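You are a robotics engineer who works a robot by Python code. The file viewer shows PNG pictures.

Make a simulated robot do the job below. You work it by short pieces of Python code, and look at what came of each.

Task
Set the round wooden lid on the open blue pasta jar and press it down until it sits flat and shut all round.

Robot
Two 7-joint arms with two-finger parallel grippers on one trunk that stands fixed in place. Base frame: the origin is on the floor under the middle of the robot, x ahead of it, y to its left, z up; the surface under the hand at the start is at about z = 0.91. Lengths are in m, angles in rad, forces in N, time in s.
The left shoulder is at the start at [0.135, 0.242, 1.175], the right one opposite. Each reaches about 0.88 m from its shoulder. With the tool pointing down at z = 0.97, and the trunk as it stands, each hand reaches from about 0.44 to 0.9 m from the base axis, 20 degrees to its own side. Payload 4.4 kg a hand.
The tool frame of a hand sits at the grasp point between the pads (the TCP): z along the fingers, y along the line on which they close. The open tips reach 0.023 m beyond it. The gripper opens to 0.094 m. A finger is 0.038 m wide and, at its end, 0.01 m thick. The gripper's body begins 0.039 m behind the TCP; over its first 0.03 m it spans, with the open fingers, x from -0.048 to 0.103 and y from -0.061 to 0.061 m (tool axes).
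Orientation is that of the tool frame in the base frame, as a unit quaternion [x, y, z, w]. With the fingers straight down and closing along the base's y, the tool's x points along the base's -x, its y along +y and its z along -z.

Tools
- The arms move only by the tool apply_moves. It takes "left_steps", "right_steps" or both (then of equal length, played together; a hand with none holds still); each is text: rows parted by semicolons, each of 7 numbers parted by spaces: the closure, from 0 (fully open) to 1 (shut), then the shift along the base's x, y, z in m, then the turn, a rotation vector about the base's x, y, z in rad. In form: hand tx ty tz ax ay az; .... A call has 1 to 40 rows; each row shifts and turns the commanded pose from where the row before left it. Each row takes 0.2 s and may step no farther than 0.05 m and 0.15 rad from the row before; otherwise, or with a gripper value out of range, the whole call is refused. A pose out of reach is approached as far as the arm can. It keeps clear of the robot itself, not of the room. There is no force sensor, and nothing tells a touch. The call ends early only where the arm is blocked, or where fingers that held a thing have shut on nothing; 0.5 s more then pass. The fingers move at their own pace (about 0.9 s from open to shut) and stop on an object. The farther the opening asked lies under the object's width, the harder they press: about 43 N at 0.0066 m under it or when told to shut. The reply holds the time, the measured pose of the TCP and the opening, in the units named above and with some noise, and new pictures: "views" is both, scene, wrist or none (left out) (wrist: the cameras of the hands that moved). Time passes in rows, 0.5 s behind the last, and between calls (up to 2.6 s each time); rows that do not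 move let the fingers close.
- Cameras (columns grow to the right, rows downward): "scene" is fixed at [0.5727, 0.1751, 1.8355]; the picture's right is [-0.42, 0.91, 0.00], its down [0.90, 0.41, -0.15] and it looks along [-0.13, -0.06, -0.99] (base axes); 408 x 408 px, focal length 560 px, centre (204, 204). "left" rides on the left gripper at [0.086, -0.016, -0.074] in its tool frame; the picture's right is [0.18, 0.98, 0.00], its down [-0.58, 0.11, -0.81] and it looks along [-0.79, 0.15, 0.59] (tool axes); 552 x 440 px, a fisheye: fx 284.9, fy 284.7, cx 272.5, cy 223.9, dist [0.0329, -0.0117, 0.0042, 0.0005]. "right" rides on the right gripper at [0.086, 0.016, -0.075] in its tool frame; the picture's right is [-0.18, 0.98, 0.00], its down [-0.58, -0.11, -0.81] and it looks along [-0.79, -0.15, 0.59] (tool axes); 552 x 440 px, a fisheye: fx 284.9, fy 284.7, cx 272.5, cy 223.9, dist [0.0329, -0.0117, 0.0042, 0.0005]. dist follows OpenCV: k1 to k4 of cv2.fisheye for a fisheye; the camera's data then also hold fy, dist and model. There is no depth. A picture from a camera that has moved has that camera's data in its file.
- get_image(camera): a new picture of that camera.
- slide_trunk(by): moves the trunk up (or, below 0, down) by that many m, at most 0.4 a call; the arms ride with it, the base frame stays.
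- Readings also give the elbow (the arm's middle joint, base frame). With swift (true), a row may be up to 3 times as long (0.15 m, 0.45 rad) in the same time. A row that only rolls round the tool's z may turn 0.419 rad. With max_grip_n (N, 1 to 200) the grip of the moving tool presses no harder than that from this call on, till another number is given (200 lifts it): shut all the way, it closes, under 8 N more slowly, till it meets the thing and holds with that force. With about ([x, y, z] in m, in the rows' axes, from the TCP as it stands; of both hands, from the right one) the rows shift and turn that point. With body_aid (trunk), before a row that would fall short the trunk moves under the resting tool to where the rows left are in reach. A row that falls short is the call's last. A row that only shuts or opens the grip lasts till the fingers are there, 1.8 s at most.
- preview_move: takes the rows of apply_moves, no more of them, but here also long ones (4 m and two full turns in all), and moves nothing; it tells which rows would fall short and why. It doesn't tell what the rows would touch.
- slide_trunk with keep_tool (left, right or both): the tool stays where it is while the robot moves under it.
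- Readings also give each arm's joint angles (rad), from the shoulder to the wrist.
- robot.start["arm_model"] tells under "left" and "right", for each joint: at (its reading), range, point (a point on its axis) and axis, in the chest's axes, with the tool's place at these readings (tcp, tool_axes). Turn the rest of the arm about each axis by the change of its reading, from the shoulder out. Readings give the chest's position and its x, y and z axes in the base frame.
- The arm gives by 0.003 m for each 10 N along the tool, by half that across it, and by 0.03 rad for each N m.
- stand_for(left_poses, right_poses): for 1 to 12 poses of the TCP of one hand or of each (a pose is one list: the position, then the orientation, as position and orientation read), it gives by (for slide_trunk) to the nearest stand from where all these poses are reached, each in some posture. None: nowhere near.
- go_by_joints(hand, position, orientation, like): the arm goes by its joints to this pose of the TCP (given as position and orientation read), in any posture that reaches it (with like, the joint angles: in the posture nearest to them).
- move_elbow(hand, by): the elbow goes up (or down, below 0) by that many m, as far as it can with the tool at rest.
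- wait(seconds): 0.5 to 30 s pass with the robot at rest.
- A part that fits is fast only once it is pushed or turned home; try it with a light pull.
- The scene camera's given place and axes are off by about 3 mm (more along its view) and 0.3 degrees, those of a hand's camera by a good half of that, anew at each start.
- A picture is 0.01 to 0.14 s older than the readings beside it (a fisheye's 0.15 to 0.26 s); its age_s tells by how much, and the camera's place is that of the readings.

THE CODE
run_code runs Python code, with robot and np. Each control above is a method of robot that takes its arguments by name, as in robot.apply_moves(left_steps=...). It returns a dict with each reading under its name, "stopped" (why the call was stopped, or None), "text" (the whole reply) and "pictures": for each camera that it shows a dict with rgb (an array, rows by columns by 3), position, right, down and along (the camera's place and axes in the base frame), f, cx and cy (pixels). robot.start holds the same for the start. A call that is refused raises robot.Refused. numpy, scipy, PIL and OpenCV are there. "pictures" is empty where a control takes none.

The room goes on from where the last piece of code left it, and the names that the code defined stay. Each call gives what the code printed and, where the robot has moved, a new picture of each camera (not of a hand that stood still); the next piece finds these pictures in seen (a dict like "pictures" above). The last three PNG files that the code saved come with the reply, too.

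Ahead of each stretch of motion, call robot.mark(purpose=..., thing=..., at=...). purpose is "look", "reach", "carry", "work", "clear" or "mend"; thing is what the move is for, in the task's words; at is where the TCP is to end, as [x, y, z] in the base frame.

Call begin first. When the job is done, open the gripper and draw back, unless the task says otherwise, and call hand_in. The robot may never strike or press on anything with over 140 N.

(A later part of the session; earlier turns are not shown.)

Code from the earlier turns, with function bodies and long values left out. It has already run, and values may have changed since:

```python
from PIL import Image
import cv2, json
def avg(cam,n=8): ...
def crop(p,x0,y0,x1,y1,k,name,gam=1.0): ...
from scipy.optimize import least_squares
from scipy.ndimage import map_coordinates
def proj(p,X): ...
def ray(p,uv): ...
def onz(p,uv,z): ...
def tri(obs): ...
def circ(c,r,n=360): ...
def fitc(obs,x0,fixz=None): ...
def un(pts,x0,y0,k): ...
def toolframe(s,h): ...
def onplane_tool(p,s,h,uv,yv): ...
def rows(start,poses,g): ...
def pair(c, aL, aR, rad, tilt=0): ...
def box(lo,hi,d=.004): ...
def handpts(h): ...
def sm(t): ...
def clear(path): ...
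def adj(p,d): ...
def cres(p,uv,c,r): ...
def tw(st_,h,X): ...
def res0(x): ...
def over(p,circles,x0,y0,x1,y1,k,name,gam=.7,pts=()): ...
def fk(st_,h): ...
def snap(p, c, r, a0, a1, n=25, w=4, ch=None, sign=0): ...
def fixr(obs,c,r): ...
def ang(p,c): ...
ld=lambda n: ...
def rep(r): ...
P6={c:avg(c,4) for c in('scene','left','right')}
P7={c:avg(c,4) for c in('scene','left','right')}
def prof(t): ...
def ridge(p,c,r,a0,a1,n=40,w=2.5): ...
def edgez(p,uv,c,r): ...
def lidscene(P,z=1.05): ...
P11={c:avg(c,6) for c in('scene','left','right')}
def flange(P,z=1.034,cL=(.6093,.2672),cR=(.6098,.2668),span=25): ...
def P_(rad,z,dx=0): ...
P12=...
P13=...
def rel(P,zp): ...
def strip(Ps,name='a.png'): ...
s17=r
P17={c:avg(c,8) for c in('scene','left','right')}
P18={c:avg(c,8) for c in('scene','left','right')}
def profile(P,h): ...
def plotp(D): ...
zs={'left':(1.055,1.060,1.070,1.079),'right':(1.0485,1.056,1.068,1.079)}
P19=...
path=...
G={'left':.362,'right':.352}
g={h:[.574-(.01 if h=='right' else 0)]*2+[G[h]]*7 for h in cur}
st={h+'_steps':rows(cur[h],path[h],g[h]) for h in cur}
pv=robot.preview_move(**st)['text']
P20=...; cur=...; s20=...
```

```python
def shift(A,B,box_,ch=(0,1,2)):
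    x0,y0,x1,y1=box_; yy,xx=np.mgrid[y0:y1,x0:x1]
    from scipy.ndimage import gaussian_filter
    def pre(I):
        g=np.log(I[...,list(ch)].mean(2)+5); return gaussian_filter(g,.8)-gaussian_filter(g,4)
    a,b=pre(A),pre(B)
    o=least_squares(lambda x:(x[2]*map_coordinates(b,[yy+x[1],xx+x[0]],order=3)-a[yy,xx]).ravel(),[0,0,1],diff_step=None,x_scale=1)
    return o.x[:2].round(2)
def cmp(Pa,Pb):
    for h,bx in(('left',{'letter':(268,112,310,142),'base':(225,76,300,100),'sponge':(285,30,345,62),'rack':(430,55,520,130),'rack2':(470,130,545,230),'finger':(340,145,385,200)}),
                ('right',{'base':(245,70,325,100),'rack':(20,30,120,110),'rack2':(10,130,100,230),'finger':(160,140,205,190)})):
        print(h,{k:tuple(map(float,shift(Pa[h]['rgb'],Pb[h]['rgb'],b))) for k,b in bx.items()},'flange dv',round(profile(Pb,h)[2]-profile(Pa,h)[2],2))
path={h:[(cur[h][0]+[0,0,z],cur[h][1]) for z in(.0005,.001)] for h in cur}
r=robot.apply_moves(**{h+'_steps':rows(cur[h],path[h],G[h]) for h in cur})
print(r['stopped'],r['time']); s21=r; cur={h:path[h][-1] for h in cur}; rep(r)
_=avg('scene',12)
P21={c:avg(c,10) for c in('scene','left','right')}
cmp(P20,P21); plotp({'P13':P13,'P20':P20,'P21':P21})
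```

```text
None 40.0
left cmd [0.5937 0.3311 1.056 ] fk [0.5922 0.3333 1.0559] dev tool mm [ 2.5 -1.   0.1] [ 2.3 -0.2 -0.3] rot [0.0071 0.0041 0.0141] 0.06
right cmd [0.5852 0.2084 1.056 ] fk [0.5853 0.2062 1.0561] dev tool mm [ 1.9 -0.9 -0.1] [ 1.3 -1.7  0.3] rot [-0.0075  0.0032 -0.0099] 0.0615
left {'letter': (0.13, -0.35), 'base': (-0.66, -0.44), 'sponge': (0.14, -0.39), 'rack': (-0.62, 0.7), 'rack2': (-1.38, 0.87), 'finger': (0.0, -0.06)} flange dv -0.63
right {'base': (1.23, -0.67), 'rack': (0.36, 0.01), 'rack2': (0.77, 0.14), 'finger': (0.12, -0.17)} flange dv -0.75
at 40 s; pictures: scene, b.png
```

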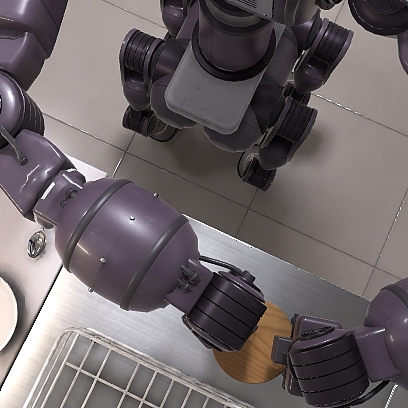

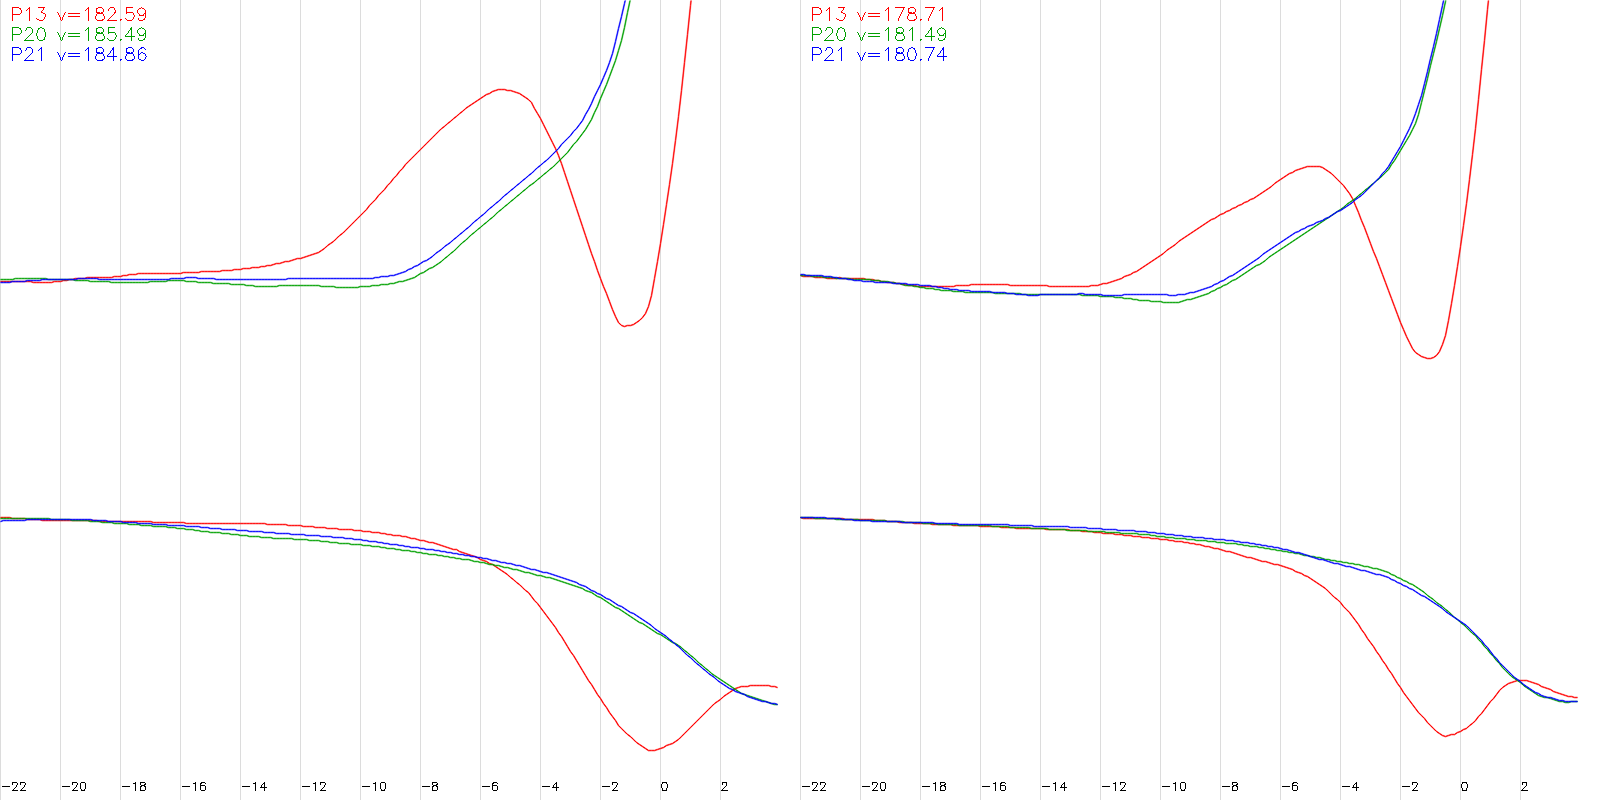

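```python
for nm,Pa,Pb in(('free lift',P6,P7),('pull',P20,P21)):
    print(nm,[tuple(map(float,shift(Pa['left']['rgb'],Pb['left']['rgb'],b))) for b in((215,208,240,222),(245,208,290,224),(295,215,320,236))],[tuple(map(float,shift(Pa['right']['rgb'],Pb['right']['rgb'],b))) for b in((250,192,330,210),)])
Image.fromarray(np.vstack([np.hstack([crop(P[h],x0,165,x0+40,235,10,None,.5) for P in(P6,P7,P20,P21)]) for h,x0 in(('left',240),('right',272))])).save('a.png')
P21b={c:avg(c,10) for c in('scene','left','right')}
cmp(P21,P21b); print(P21['left']['age_s'],P21b['left']['age_s'],P20['left']['age_s'])
lidscene(P21,1.048)
```

```text
free lift [(0.18, 0.06), (0.95, 0.26), (0.82, 0.11)] [(0.83, -0.2)]
pull [(-2.9, 0.06), (1.25, -0.54), (0.9, -0.18)] [(0.2, -0.38)]
left {'letter': (0.0, -0.0), 'base': (-0.01, 0.0), 'sponge': (0.0, -0.0), 'rack': (0.0, -0.0), 'rack2': (0.0, 0.0), 'finger': (0.0, -0.0)} flange dv 0.01
right {'base': (0.0, 0.0), 'rack': (0.0, 0.0), 'rack2': (-0.0, 0.0), 'finger': (0.0, 0.0)} flange dv 0.0
0.186 0.186 0.187
lid scene (array([0.6112, 0.2678, 1.048 , 0.0573]), np.float64(0.07))
L base (array([0.6117, 0.2671]), np.float64(0.95))
R base (array([0.6118, 0.2689]), np.float64(0.56))
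at 40 s; pictures: a.png
```

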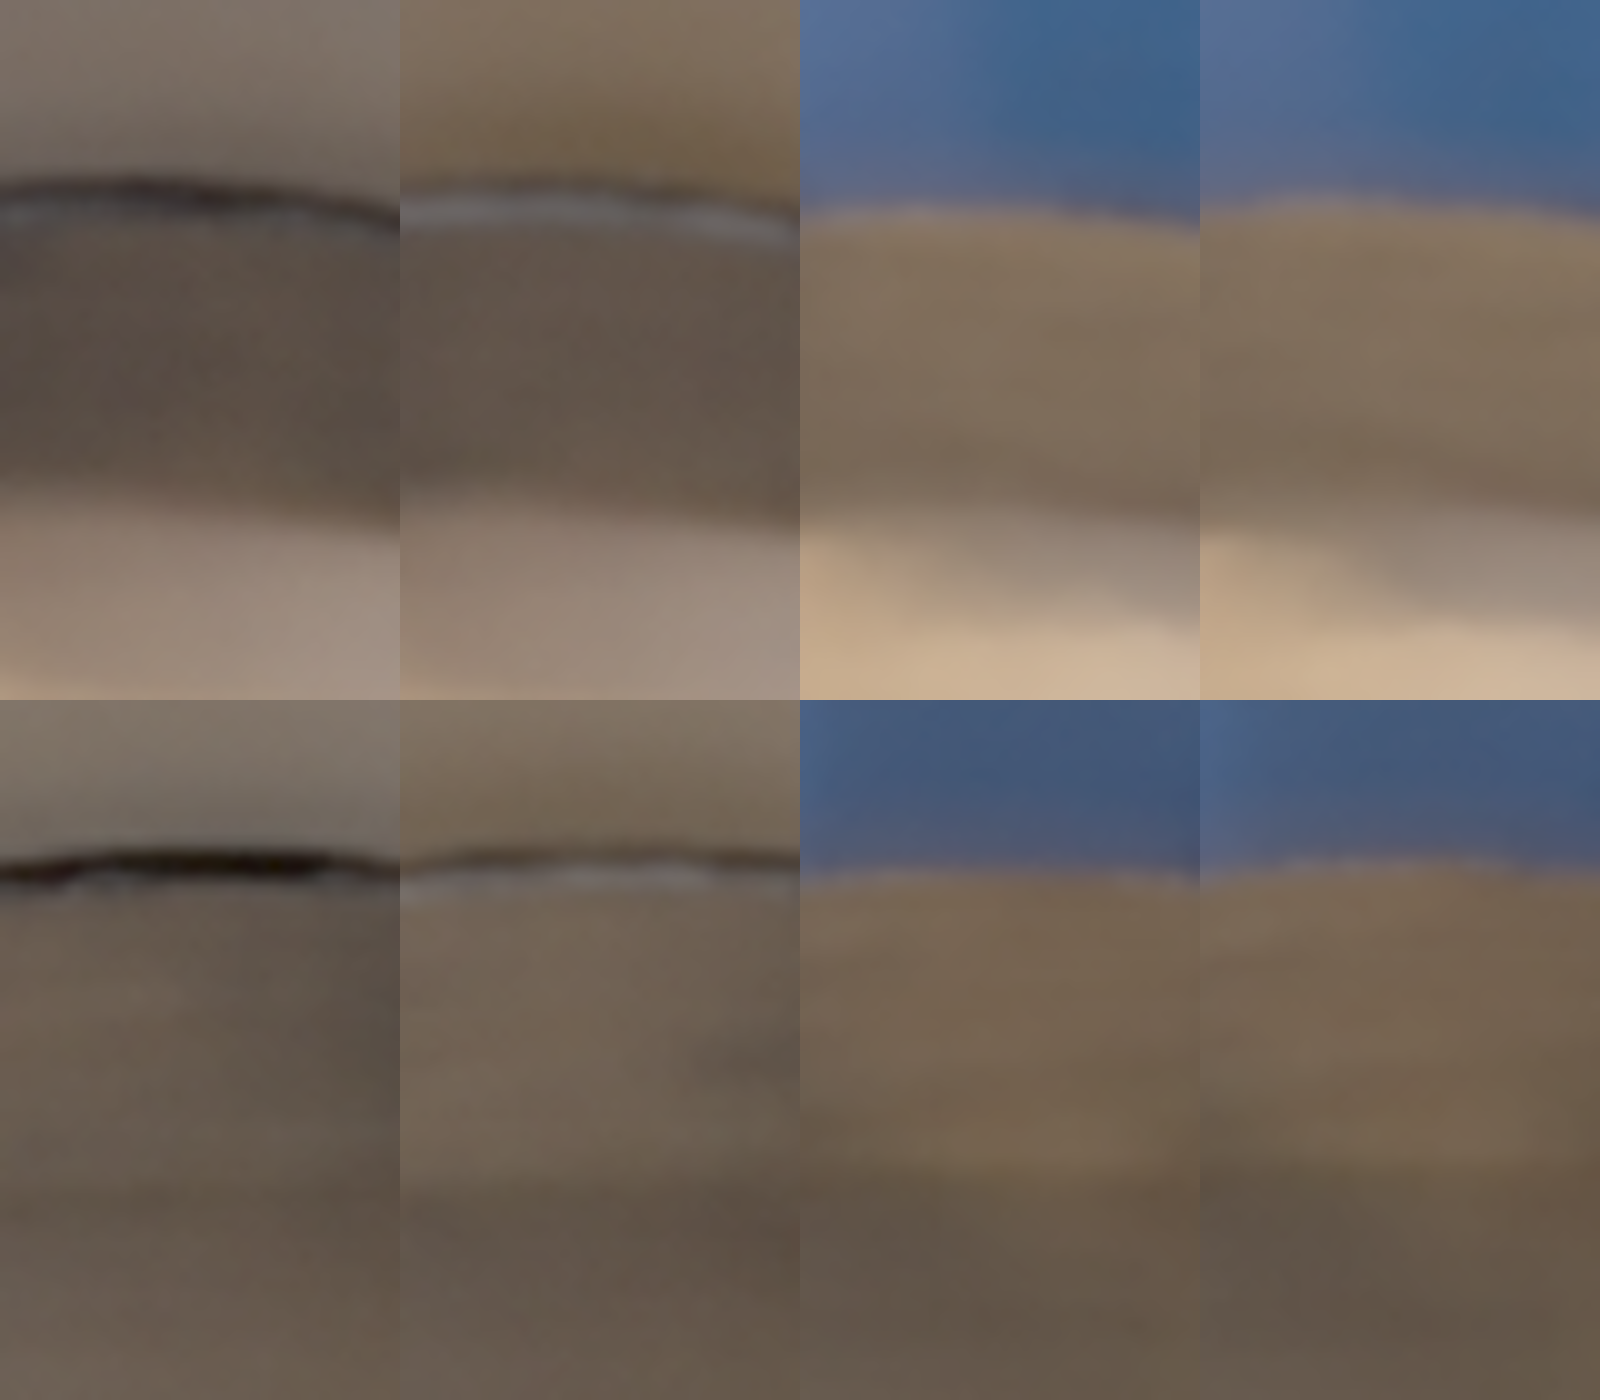

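```python
path={h:[(cur[h][0]+[0,0,z],cur[h][1]) for z in(.0006,)] for h in cur}
r=robot.apply_moves(**{h+'_steps':rows(cur[h],path[h],G[h]) for h in cur})
print(r['stopped'],r['time']); s22=r; cur={h:path[h][-1] for h in cur}; rep(r)
_=avg('scene',12)
P22={c:avg(c,10) for c in('scene','left','right')}
cmp(P21,P22); plotp({'P13':P13,'P20':P20,'P21':P21,'P22':P22}); lidscene(P22,1.048)
```

```text
None 40.5
left cmd [0.5937 0.3311 1.0566] fk [0.5932 0.3323 1.0572] dev tool mm [ 1.3 -0.3 -0.6] [ 0.8 -0.7  0.1] rot [0.0073 0.0042 0.0139] 0.0604
right cmd [0.5852 0.2084 1.0566] fk [0.5863 0.2055 1.0568] dev tool mm [ 2.3 -2.1 -0.2] [ 1.3 -2.1  0.8] rot [-0.0073  0.0034 -0.0119] 0.0615
left {'letter': (0.18, 0.02), 'base': (0.02, 0.05), 'sponge': (-0.09, -0.04), 'rack': (0.02, 0.08), 'rack2': (-0.03, 0.27), 'finger': (0.07, 0.03)} flange dv -0.32
right {'base': (0.07, -0.05), 'rack': (0.06, -0.14), 'rack2': (0.01, 0.09), 'finger': (-0.01, -0.01)} flange dv -0.47
lid scene (array([0.6116, 0.2677, 1.048 , 0.0574]), np.float64(0.09))
L base (array([0.6108, 0.2661]), np.float64(0.92))
R base (array([0.6121, 0.2684]), np.float64(0.6))
at 41 s; pictures: scene, b.png
```

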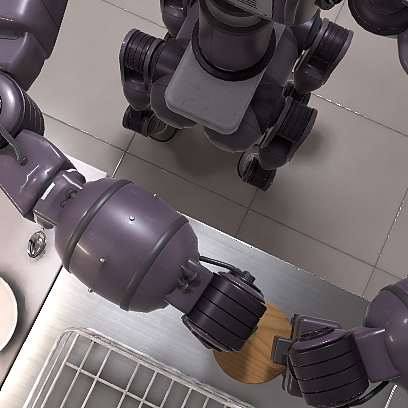

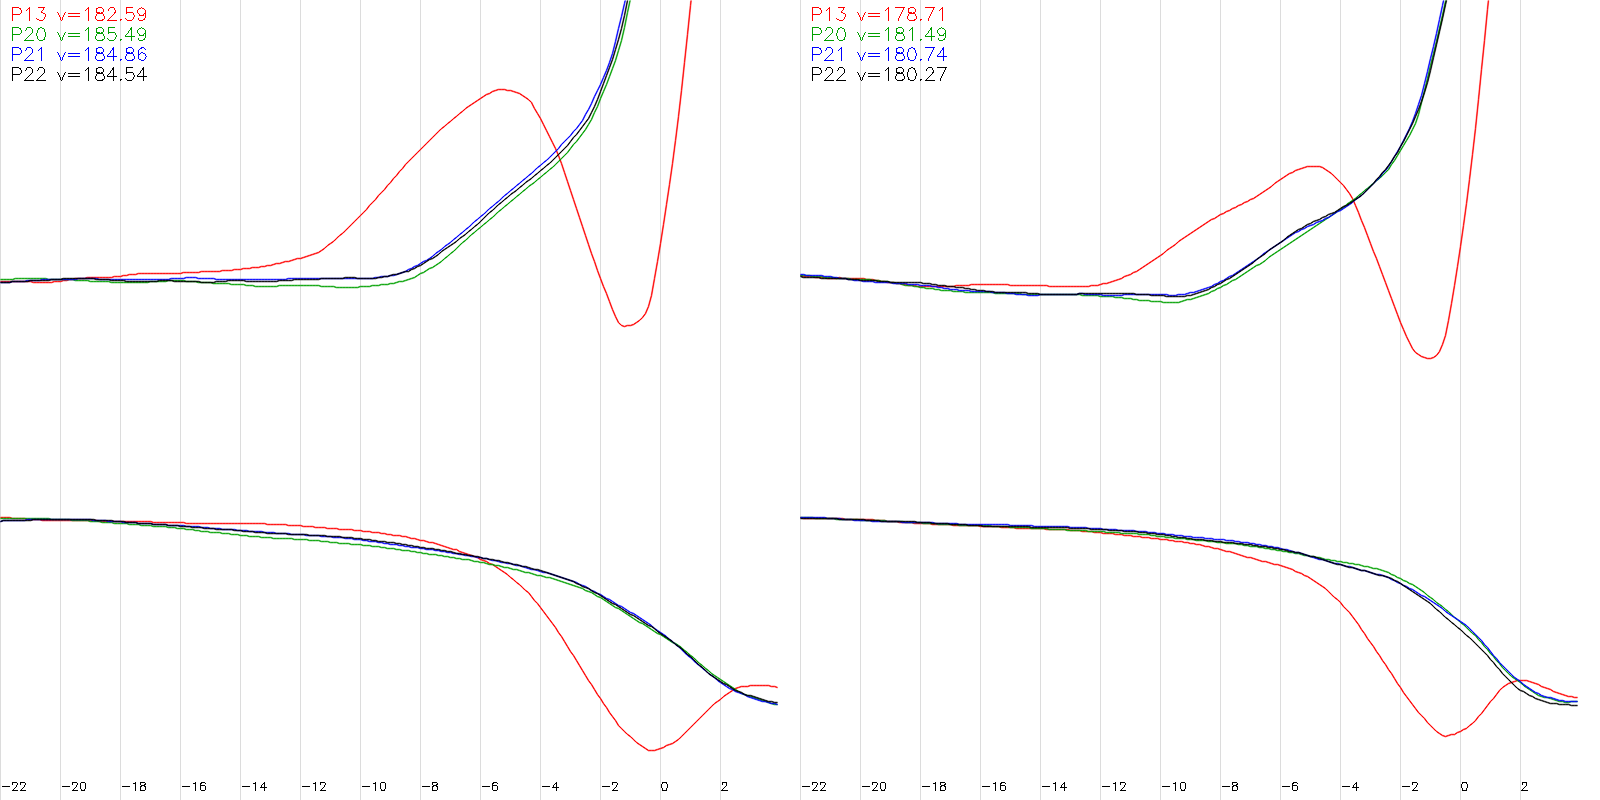

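```python
r=robot.wait(seconds=0.5); s23=r; print(r['time'],r['chest position'],r['chest axes'][0],s20['chest position'],s20['chest axes'][0],s17['chest position'],s17['chest axes'][0]); rep(r)
P23={c:avg(c,10) for c in('scene','left','right')}
cmp(P22,P23); cmp(P20,P23); plotp({'P13':P13,'P20':P20,'P22':P22,'P23':P23}); lidscene(P23,1.048)
```

```text
41.0 [0.0968, -0.0009, 1.1785] [0.9662, 0.0, -0.2577] [0.0962, -0.0003, 1.178] [0.9664, 0.0, -0.257] [0.0988, -0.0008, 1.1759] [0.9649, 0.0, -0.2625]
left cmd [0.5937 0.3311 1.0566] fk [0.5935 0.3327 1.0573] dev tool mm [ 1.7  0.2 -0.7] [ 1.  -0.4  0.1] rot [0.0072 0.0041 0.0139] 0.0606
right cmd [0.5852 0.2084 1.0566] fk [0.5862 0.2055 1.0568] dev tool mm [ 2.3 -2.  -0.2] [ 1.3 -2.1  0.9] rot [-0.0073  0.0033 -0.0109] 0.0615
left {'letter': (-0.6, -1.21), 'base': (-0.29, -0.78), 'sponge': (-0.69, -0.94), 'rack': (-0.69, -1.08), 'rack2': (-0.25, -1.01), 'finger': (-0.04, -0.09)} flange dv -0.59
right {'base': (0.77, -0.18), 'rack': (0.37, -0.05), 'rack2': (0.45, -0.02), 'finger': (-0.06, 0.04)} flange dv 0.02
left {'letter': (-0.29, -1.54), 'base': (-0.92, -1.17), 'sponge': (-0.64, -1.36), 'rack': (-1.29, -0.28), 'rack2': (-1.65, 0.15), 'finger': (0.11, -0.07)} flange dv -1.54
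right {'base': (1.83, -1.0), 'rack': (0.78, -0.18), 'rack2': (1.25, 0.23), 'finger': (0.03, -0.09)} flange dv -1.2
lid scene (array([0.6118, 0.2676, 1.048 , 0.0574]), np.float64(0.1))
L base (array([0.6101, 0.2665]), np.float64(0.95))
R base (array([0.6119, 0.2687]), np.float64(0.54))
at 41 s; pictures: scene, b.png
```

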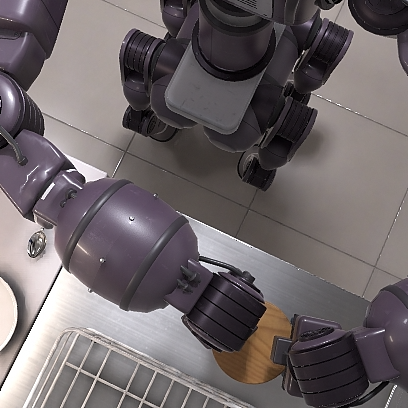

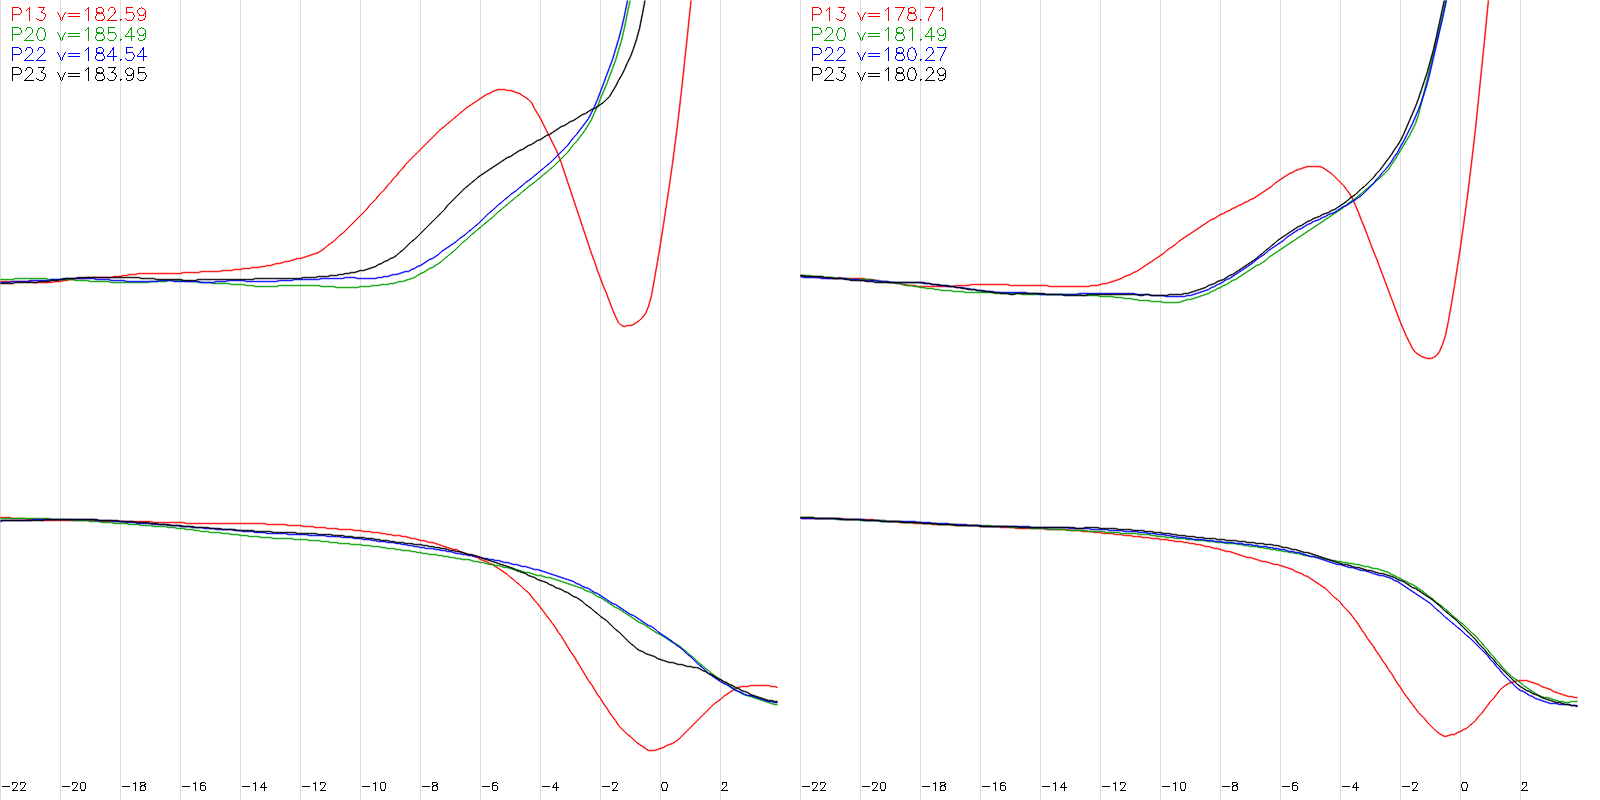

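```python
z0=cur['left'][0][2]
zz=(1.060,1.067,1.080,1.095,1.106,1.109,1.104,1.092,1.079,1.071,1.068)
path={h:[(cur[h][0]+[-.0005*sm((i-1)/5),.0002*sm((i-1)/5),z-z0],cur[h][1]) for i,z in enumerate(zz)] for h in cur}
st={h+'_steps':rows(cur[h],path[h],G[h]) for h in cur}
pv=robot.preview_move(**st)['text']; print(pv)
if pv=='every row is in reach':
    robot.mark(purpose='mend',thing='round wooden lid',at=[round(float(v),4) for v in path['right'][-1][0]])
    r=robot.apply_moves(**st)
    print(r['stopped'],r['time']); s24=r; cur={h:path[h][-1] for h in cur}; rep(r)
    _=avg('scene',12)
    P24={c:avg(c,10) for c in('scene','left','right')}
    Image.fromarray(np.vstack([crop(P24[h],x0,150,x0+150,220,10,None,.5) for h,x0 in(('left',195),('right',205))])).save('a.png')
    lidscene(P24,1.060); rel(P24,1.035)
```

```text
every row is in reach
None 43.7
left cmd [0.5932 0.3313 1.068 ] fk [0.5915 0.3337 1.0669] dev tool mm [ 2.7 -1.1  1.1] [ 3.8 -0.1  0.1] rot [0.0061 0.0049 0.0123] 0.0604
right cmd [0.5847 0.2086 1.068 ] fk [0.5843 0.2075 1.0678] dev tool mm [ 1.2 -0.   0.2] [ 0.2 -0.1 -0.2] rot [-0.0093  0.0024 -0.0098] 0.0615
lid scene (array([0.6107, 0.2684, 1.06  , 0.0574]), np.float64(0.11))
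L base (array([0.6107, 0.2663]), np.float64(1.05))
R base (array([0.6099, 0.2668]), np.float64(0.46))
L rim (array([0.6111, 0.2663]), np.float64(0.33)) plug (array([0.6102, 0.2672]), np.float64(0.22)) diff [-0.0009  0.0009]
R rim (array([0.6092, 0.2662]), np.float64(0.26)) plug (array([0.608 , 0.2673]), np.float64(1.56)) diff [-0.0012  0.0011]
at 44 s; pictures: scene, right, left, a.png
```

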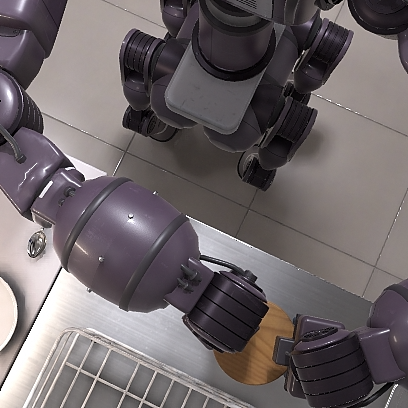

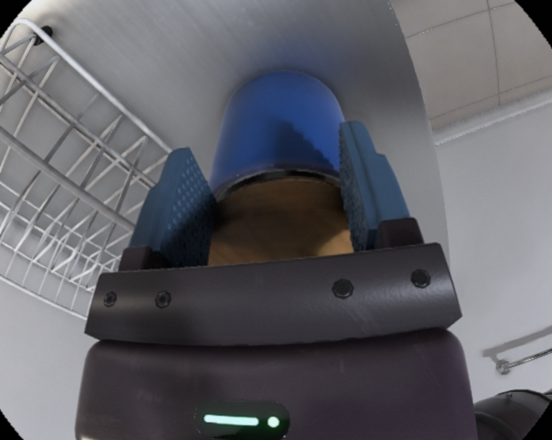

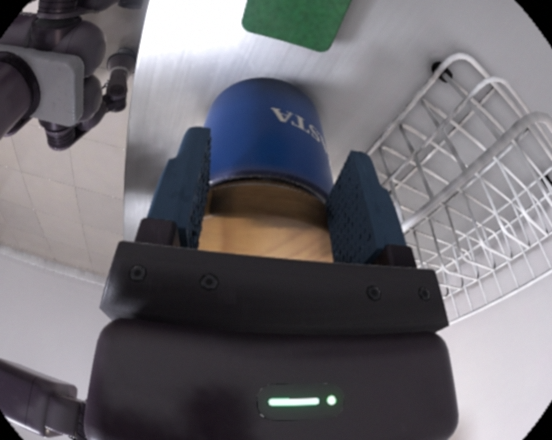

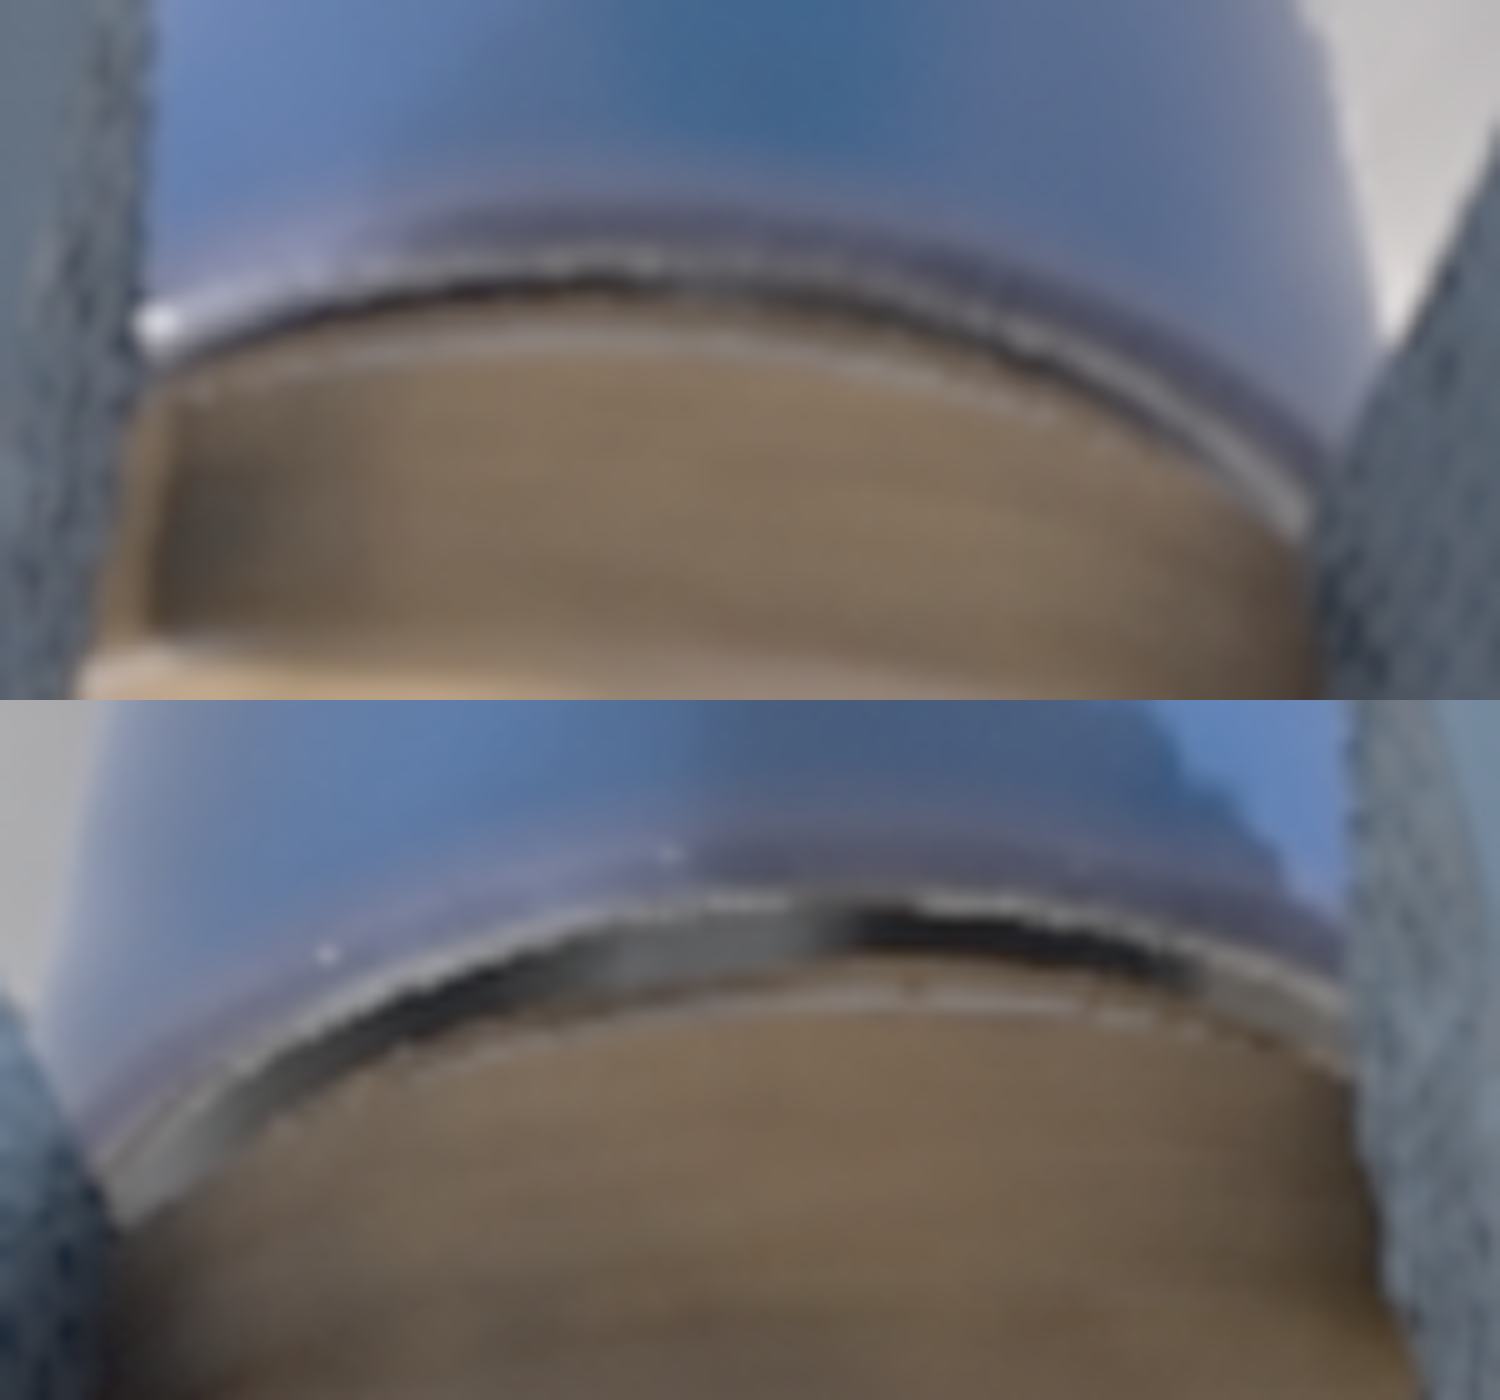

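```python
z0=cur['left'][0][2]
path={h:[(cur[h][0]+[.0009,-.00085,z-z0],cur[h][1]) for z in (1.0675,1.0665,1.065,1.0635,1.062)] for h in cur}
robot.mark(purpose='carry',thing='round wooden lid',at=[round(float(v),4) for v in path['right'][-1][0]])
r=robot.apply_moves(**{h+'_steps':rows(cur[h],path[h],G[h]) for h in cur})
print(r['stopped'],r['time']); s25=r; cur={h:path[h][-1] for h in cur}; rep(r)
_=avg('scene',12)
P25={c:avg(c,10) for c in('scene','left','right')}
Image.fromarray(np.vstack([crop(P25[h],x0,150,x0+150,220,10,None,.5) for h,x0 in(('left',195),('right',205))])).save('a.png')
lidscene(P25,1.054)
```

```text
None 45.1
left cmd [0.5941 0.3304 1.062 ] fk [0.5935 0.3334 1.0615] dev tool mm [3.1 0.  0.5] [3.2 1.4 0.2] rot [0.0044 0.0032 0.0135] 0.0603
right cmd [0.5856 0.2077 1.062 ] fk [0.5851 0.207  1.0623] dev tool mm [ 0.8  0.1 -0.3] [ 1.  -0.8 -1.8] rot [-0.009  -0.0011 -0.0085] 0.0619
lid scene (array([0.6121, 0.2673, 1.054 , 0.0574]), np.float64(0.07))
L base (array([0.6094, 0.2662]), np.float64(1.08))
R base (array([0.6118, 0.2684]), np.float64(0.49))
at 45 s; pictures: scene, right, left, a.png
```

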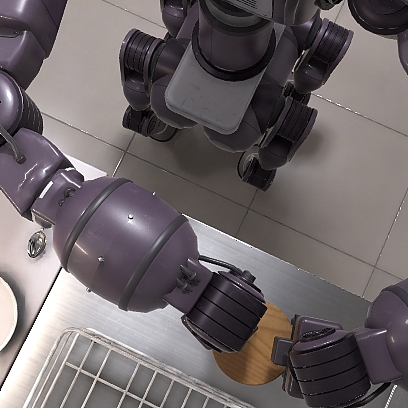

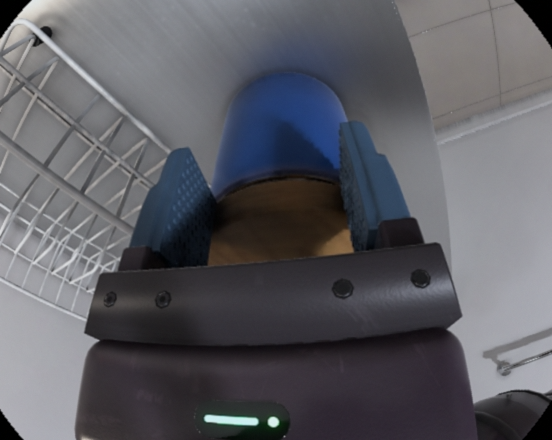

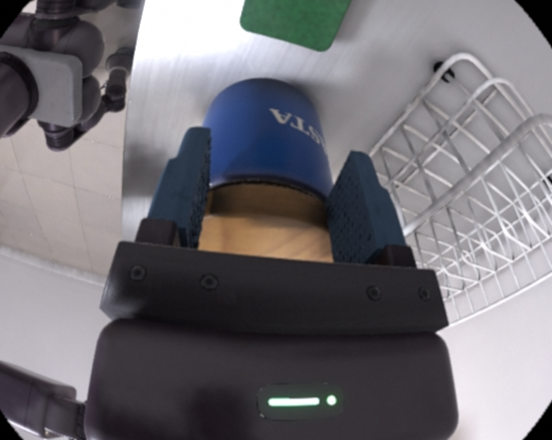

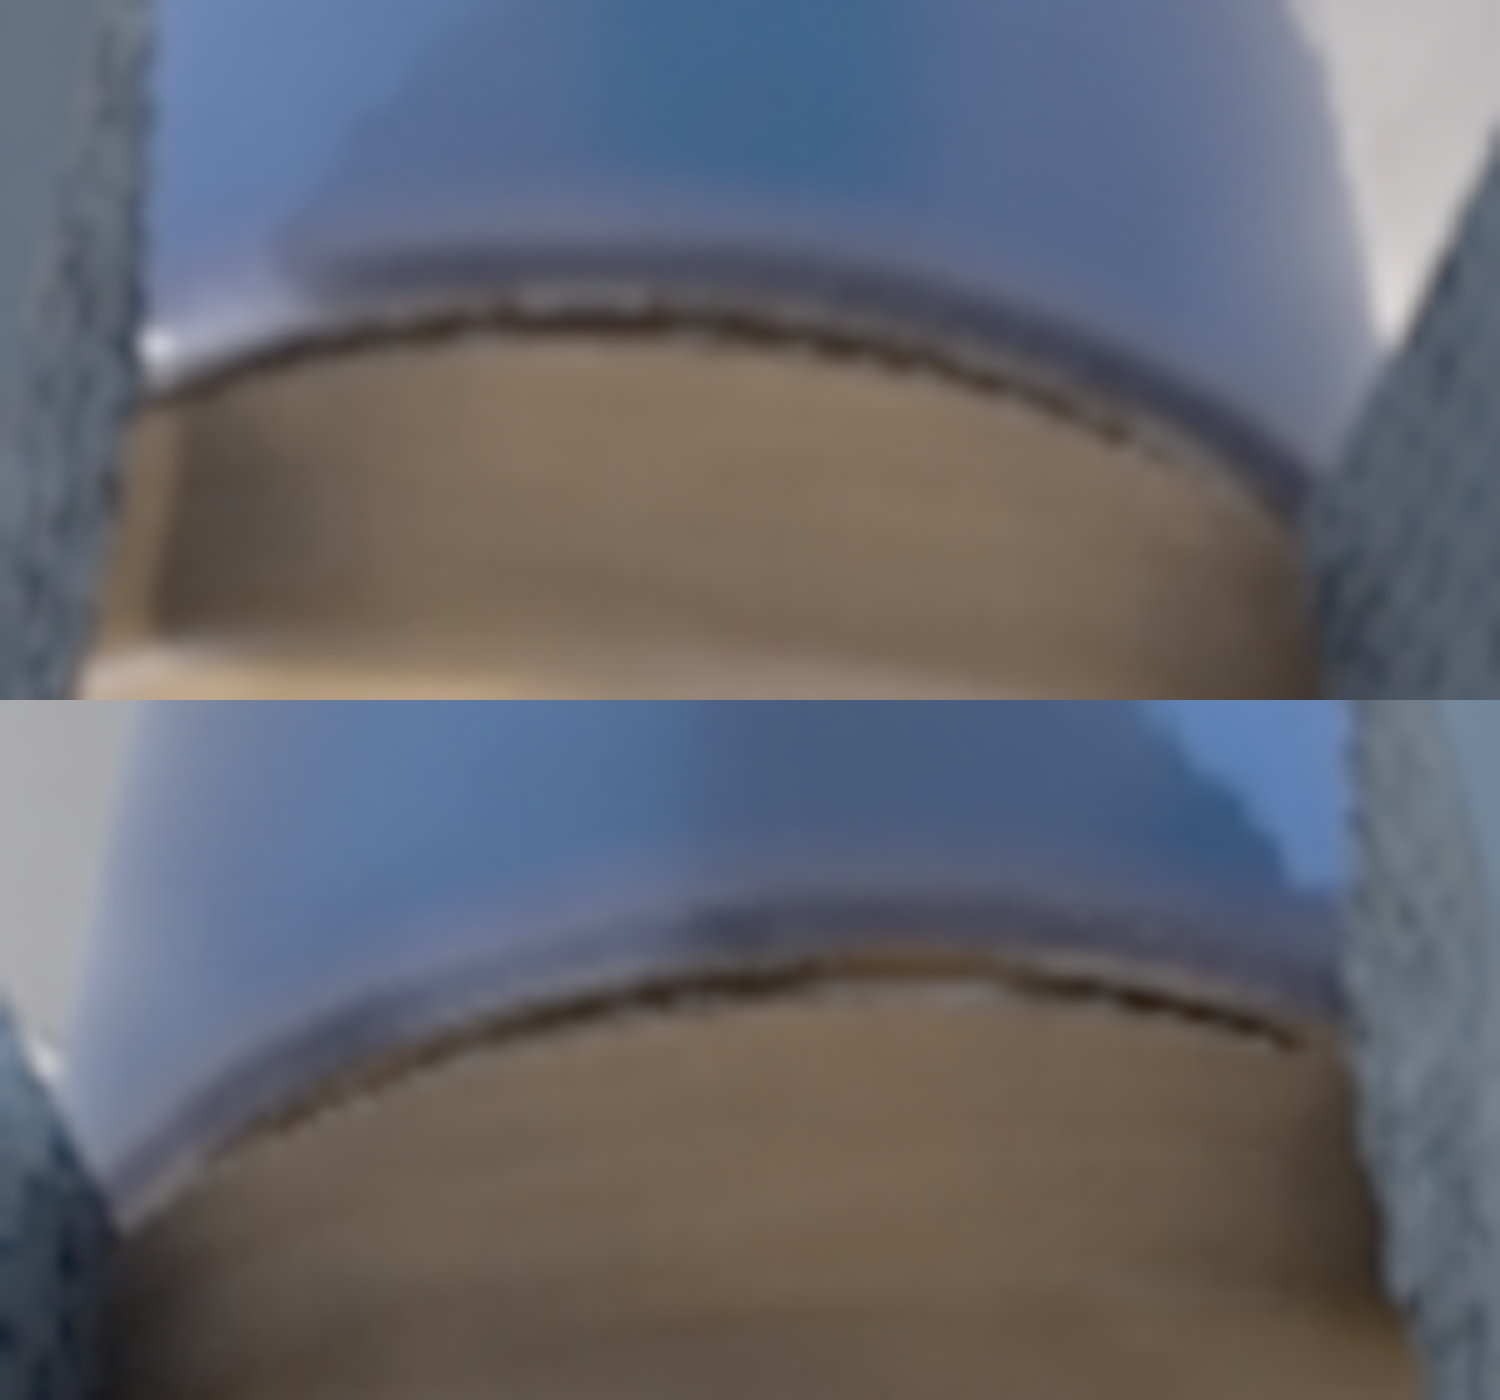

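```python
z0=cur['left'][0][2]
path={h:[(cur[h][0]+[-.0005,.0008,z-z0],cur[h][1]) for z in (1.062,1.0615,1.0605,1.0595)] for h in cur}
r=robot.apply_moves(**{h+'_steps':rows(cur[h],path[h],G[h]) for h in cur})
print(r['stopped'],r['time']); s26=r; cur={h:path[h][-1] for h in cur}; rep(r)
_=avg('scene',12)
P26={c:avg(c,10) for c in('scene','left','right')}
strip((P13,P25,P26))
lidscene(P26,1.052)
```

```text
None 46.2
left cmd [0.5936 0.3312 1.0595] fk [0.5922 0.3337 1.0594] dev tool mm [ 2.8 -0.9  0.1] [ 3.8 -0.7 -0.7] rot [0.0068 0.0051 0.0114] 0.0603
right cmd [0.5851 0.2085 1.0595] fk [0.5845 0.2074 1.0587] dev tool mm [1.2 0.1 0.8] [ 1.3 -1.5  0.3] rot [-0.0076  0.0043 -0.01  ] 0.0612
lid scene (array([0.6111, 0.2681, 1.052 , 0.0574]), np.float64(0.12))
L base (array([0.6108, 0.2684]), np.float64(1.01))
R base (array([0.6121, 0.268 ]), np.float64(0.49))
at 46 s; pictures: scene, right, a.png
```

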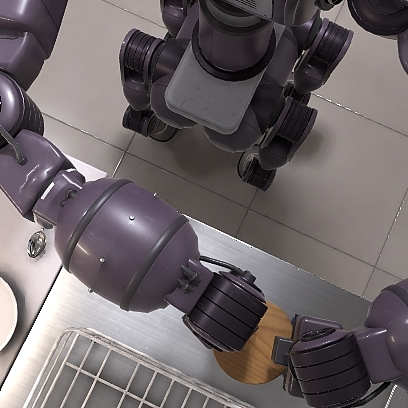

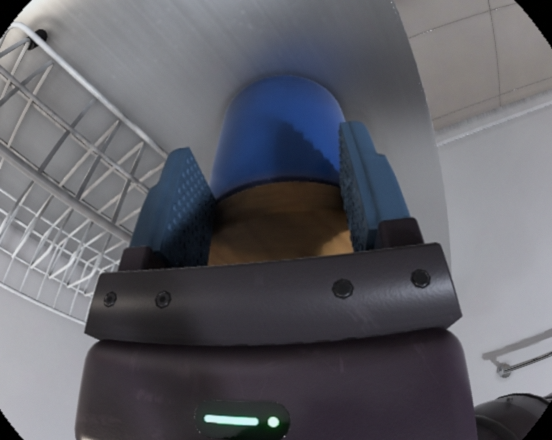

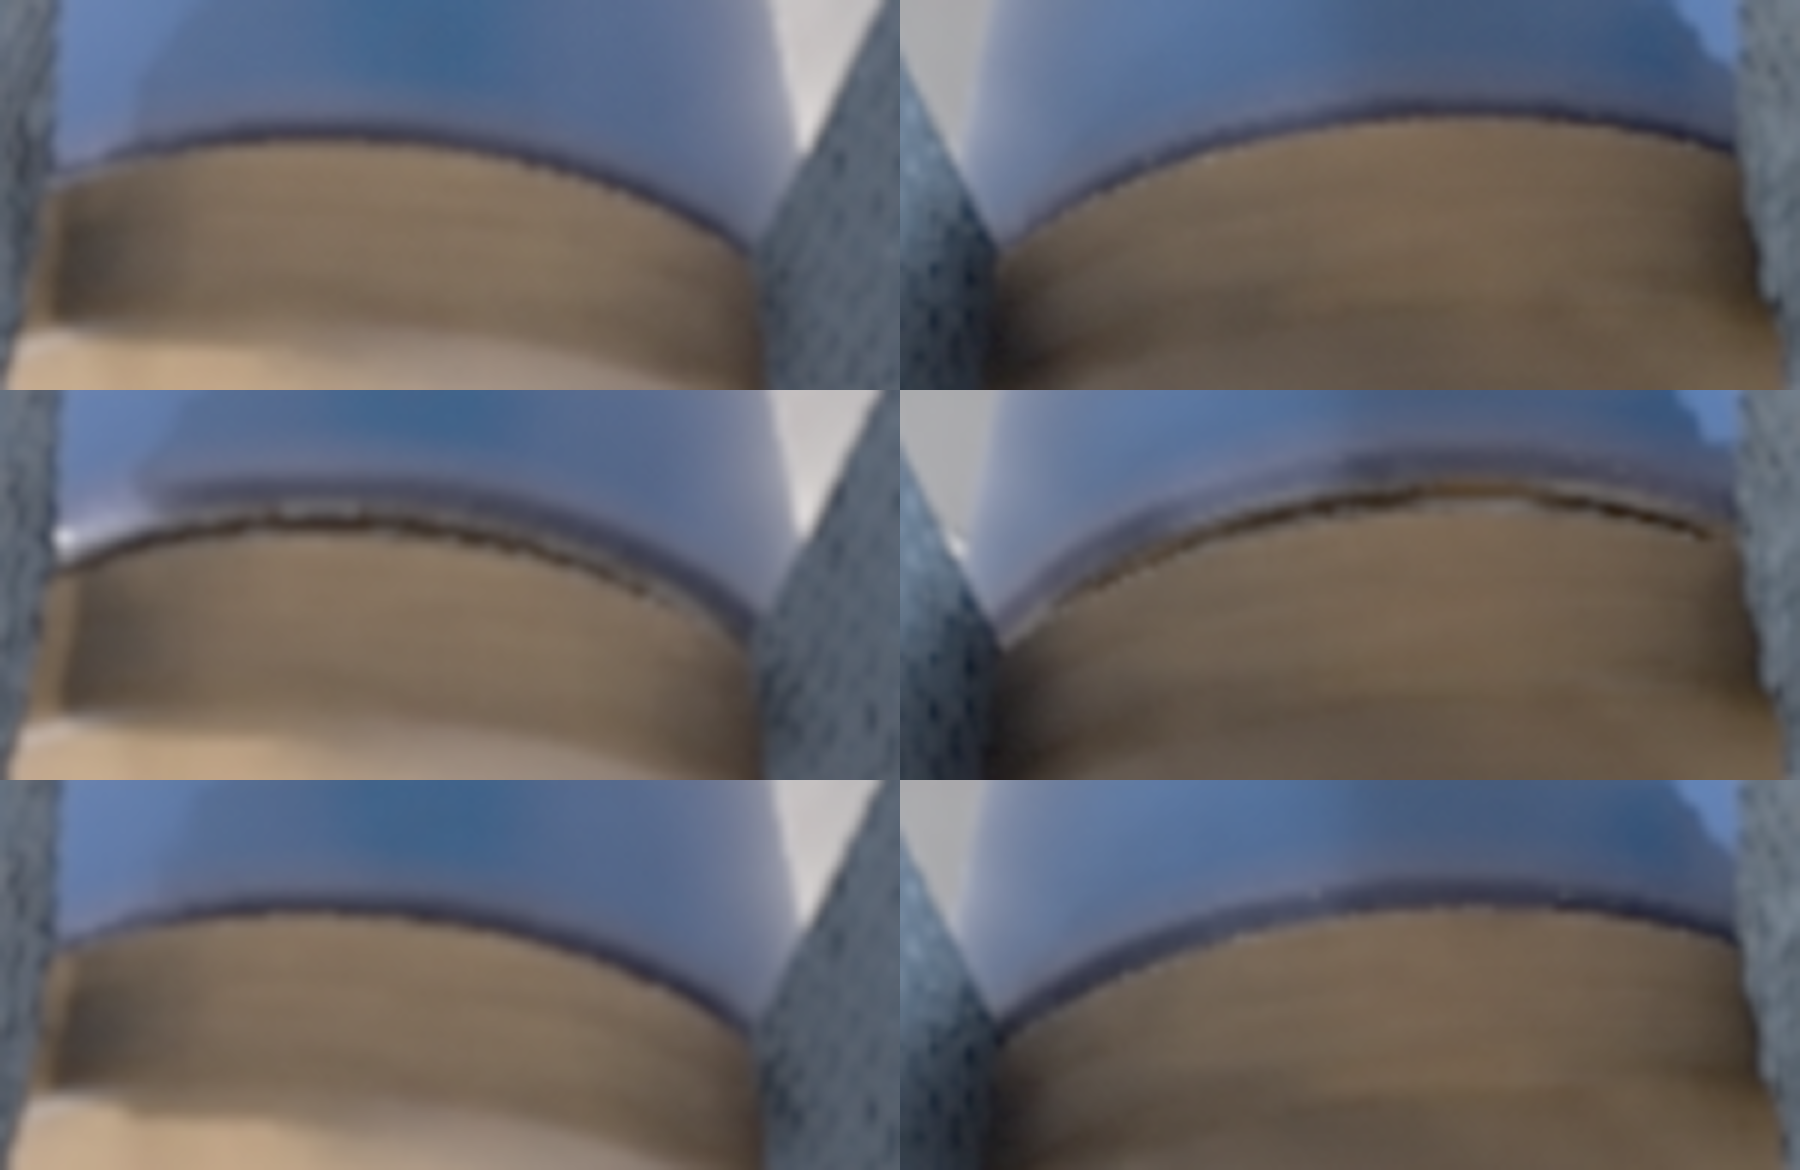

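```python
z0=cur['left'][0][2]; U={h:cur[h][1].as_matrix()[:,0] for h in cur}
path={h:[(cur[h][0]+[0,-sq*(1 if h=='left' else -1),z-z0],cur[h][1]) for z,sq in ((1.058,.001),(1.0565,.002),(1.055,.003))] for h in cur}
st={h+'_steps':rows(cur[h],path[h],G[h]) for h in cur}
pv=robot.preview_move(**st)['text']; print(pv)
if pv=='every row is in reach':
    robot.mark(purpose='work',thing='round wooden lid',at=[round(float(v),4) for v in path['right'][-1][0]])
    r=robot.apply_moves(**st)
    print(r['stopped'],r['time']); s27=r; cur={h:path[h][-1] for h in cur}; rep(r)
    _=avg('scene',12)
    P27={c:avg(c,10) for c in('scene','left','right')}
    plotp({'P20':P20,'P26':P26,'P27':P27}); cmp(P26,P27)
    lidscene(P27,1.048)
```

```text
every row is in reach
None 47.2
left cmd [0.5936 0.3282 1.055 ] fk [0.5933 0.3339 1.0544] dev tool mm [5.7 0.9 0.6] [4.6 1.7 0.8] rot [ 0.0071 -0.0011  0.0197] 0.0603
right cmd [0.5851 0.2115 1.055 ] fk [0.5862 0.2076 1.0541] dev tool mm [ 3.3 -2.4  0.9] [ 3.3 -1.1  0.1] rot [-0.0124  0.0043 -0.0187] 0.0621
left {'letter': (-1.08, 3.56), 'base': (-1.79, 1.93), 'sponge': (-0.21, 2.0), 'rack': (0.81, 2.76), 'rack2': (-0.27, 2.98), 'finger': (0.34, 0.2)} flange dv 2.3
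right {'base': (0.9, 1.53), 'rack': (-2.15, 2.36), 'rack2': (-1.22, 3.59), 'finger': (-0.48, 0.48)} flange dv 1.11
lid scene (array([0.6117, 0.268 , 1.048 , 0.0573]), np.float64(0.11))
L base (array([0.611 , 0.2676]), np.float64(0.94))
R base (array([0.612 , 0.2674]), np.float64(0.39))
at 47 s; pictures: scene, right, left, b.png
```

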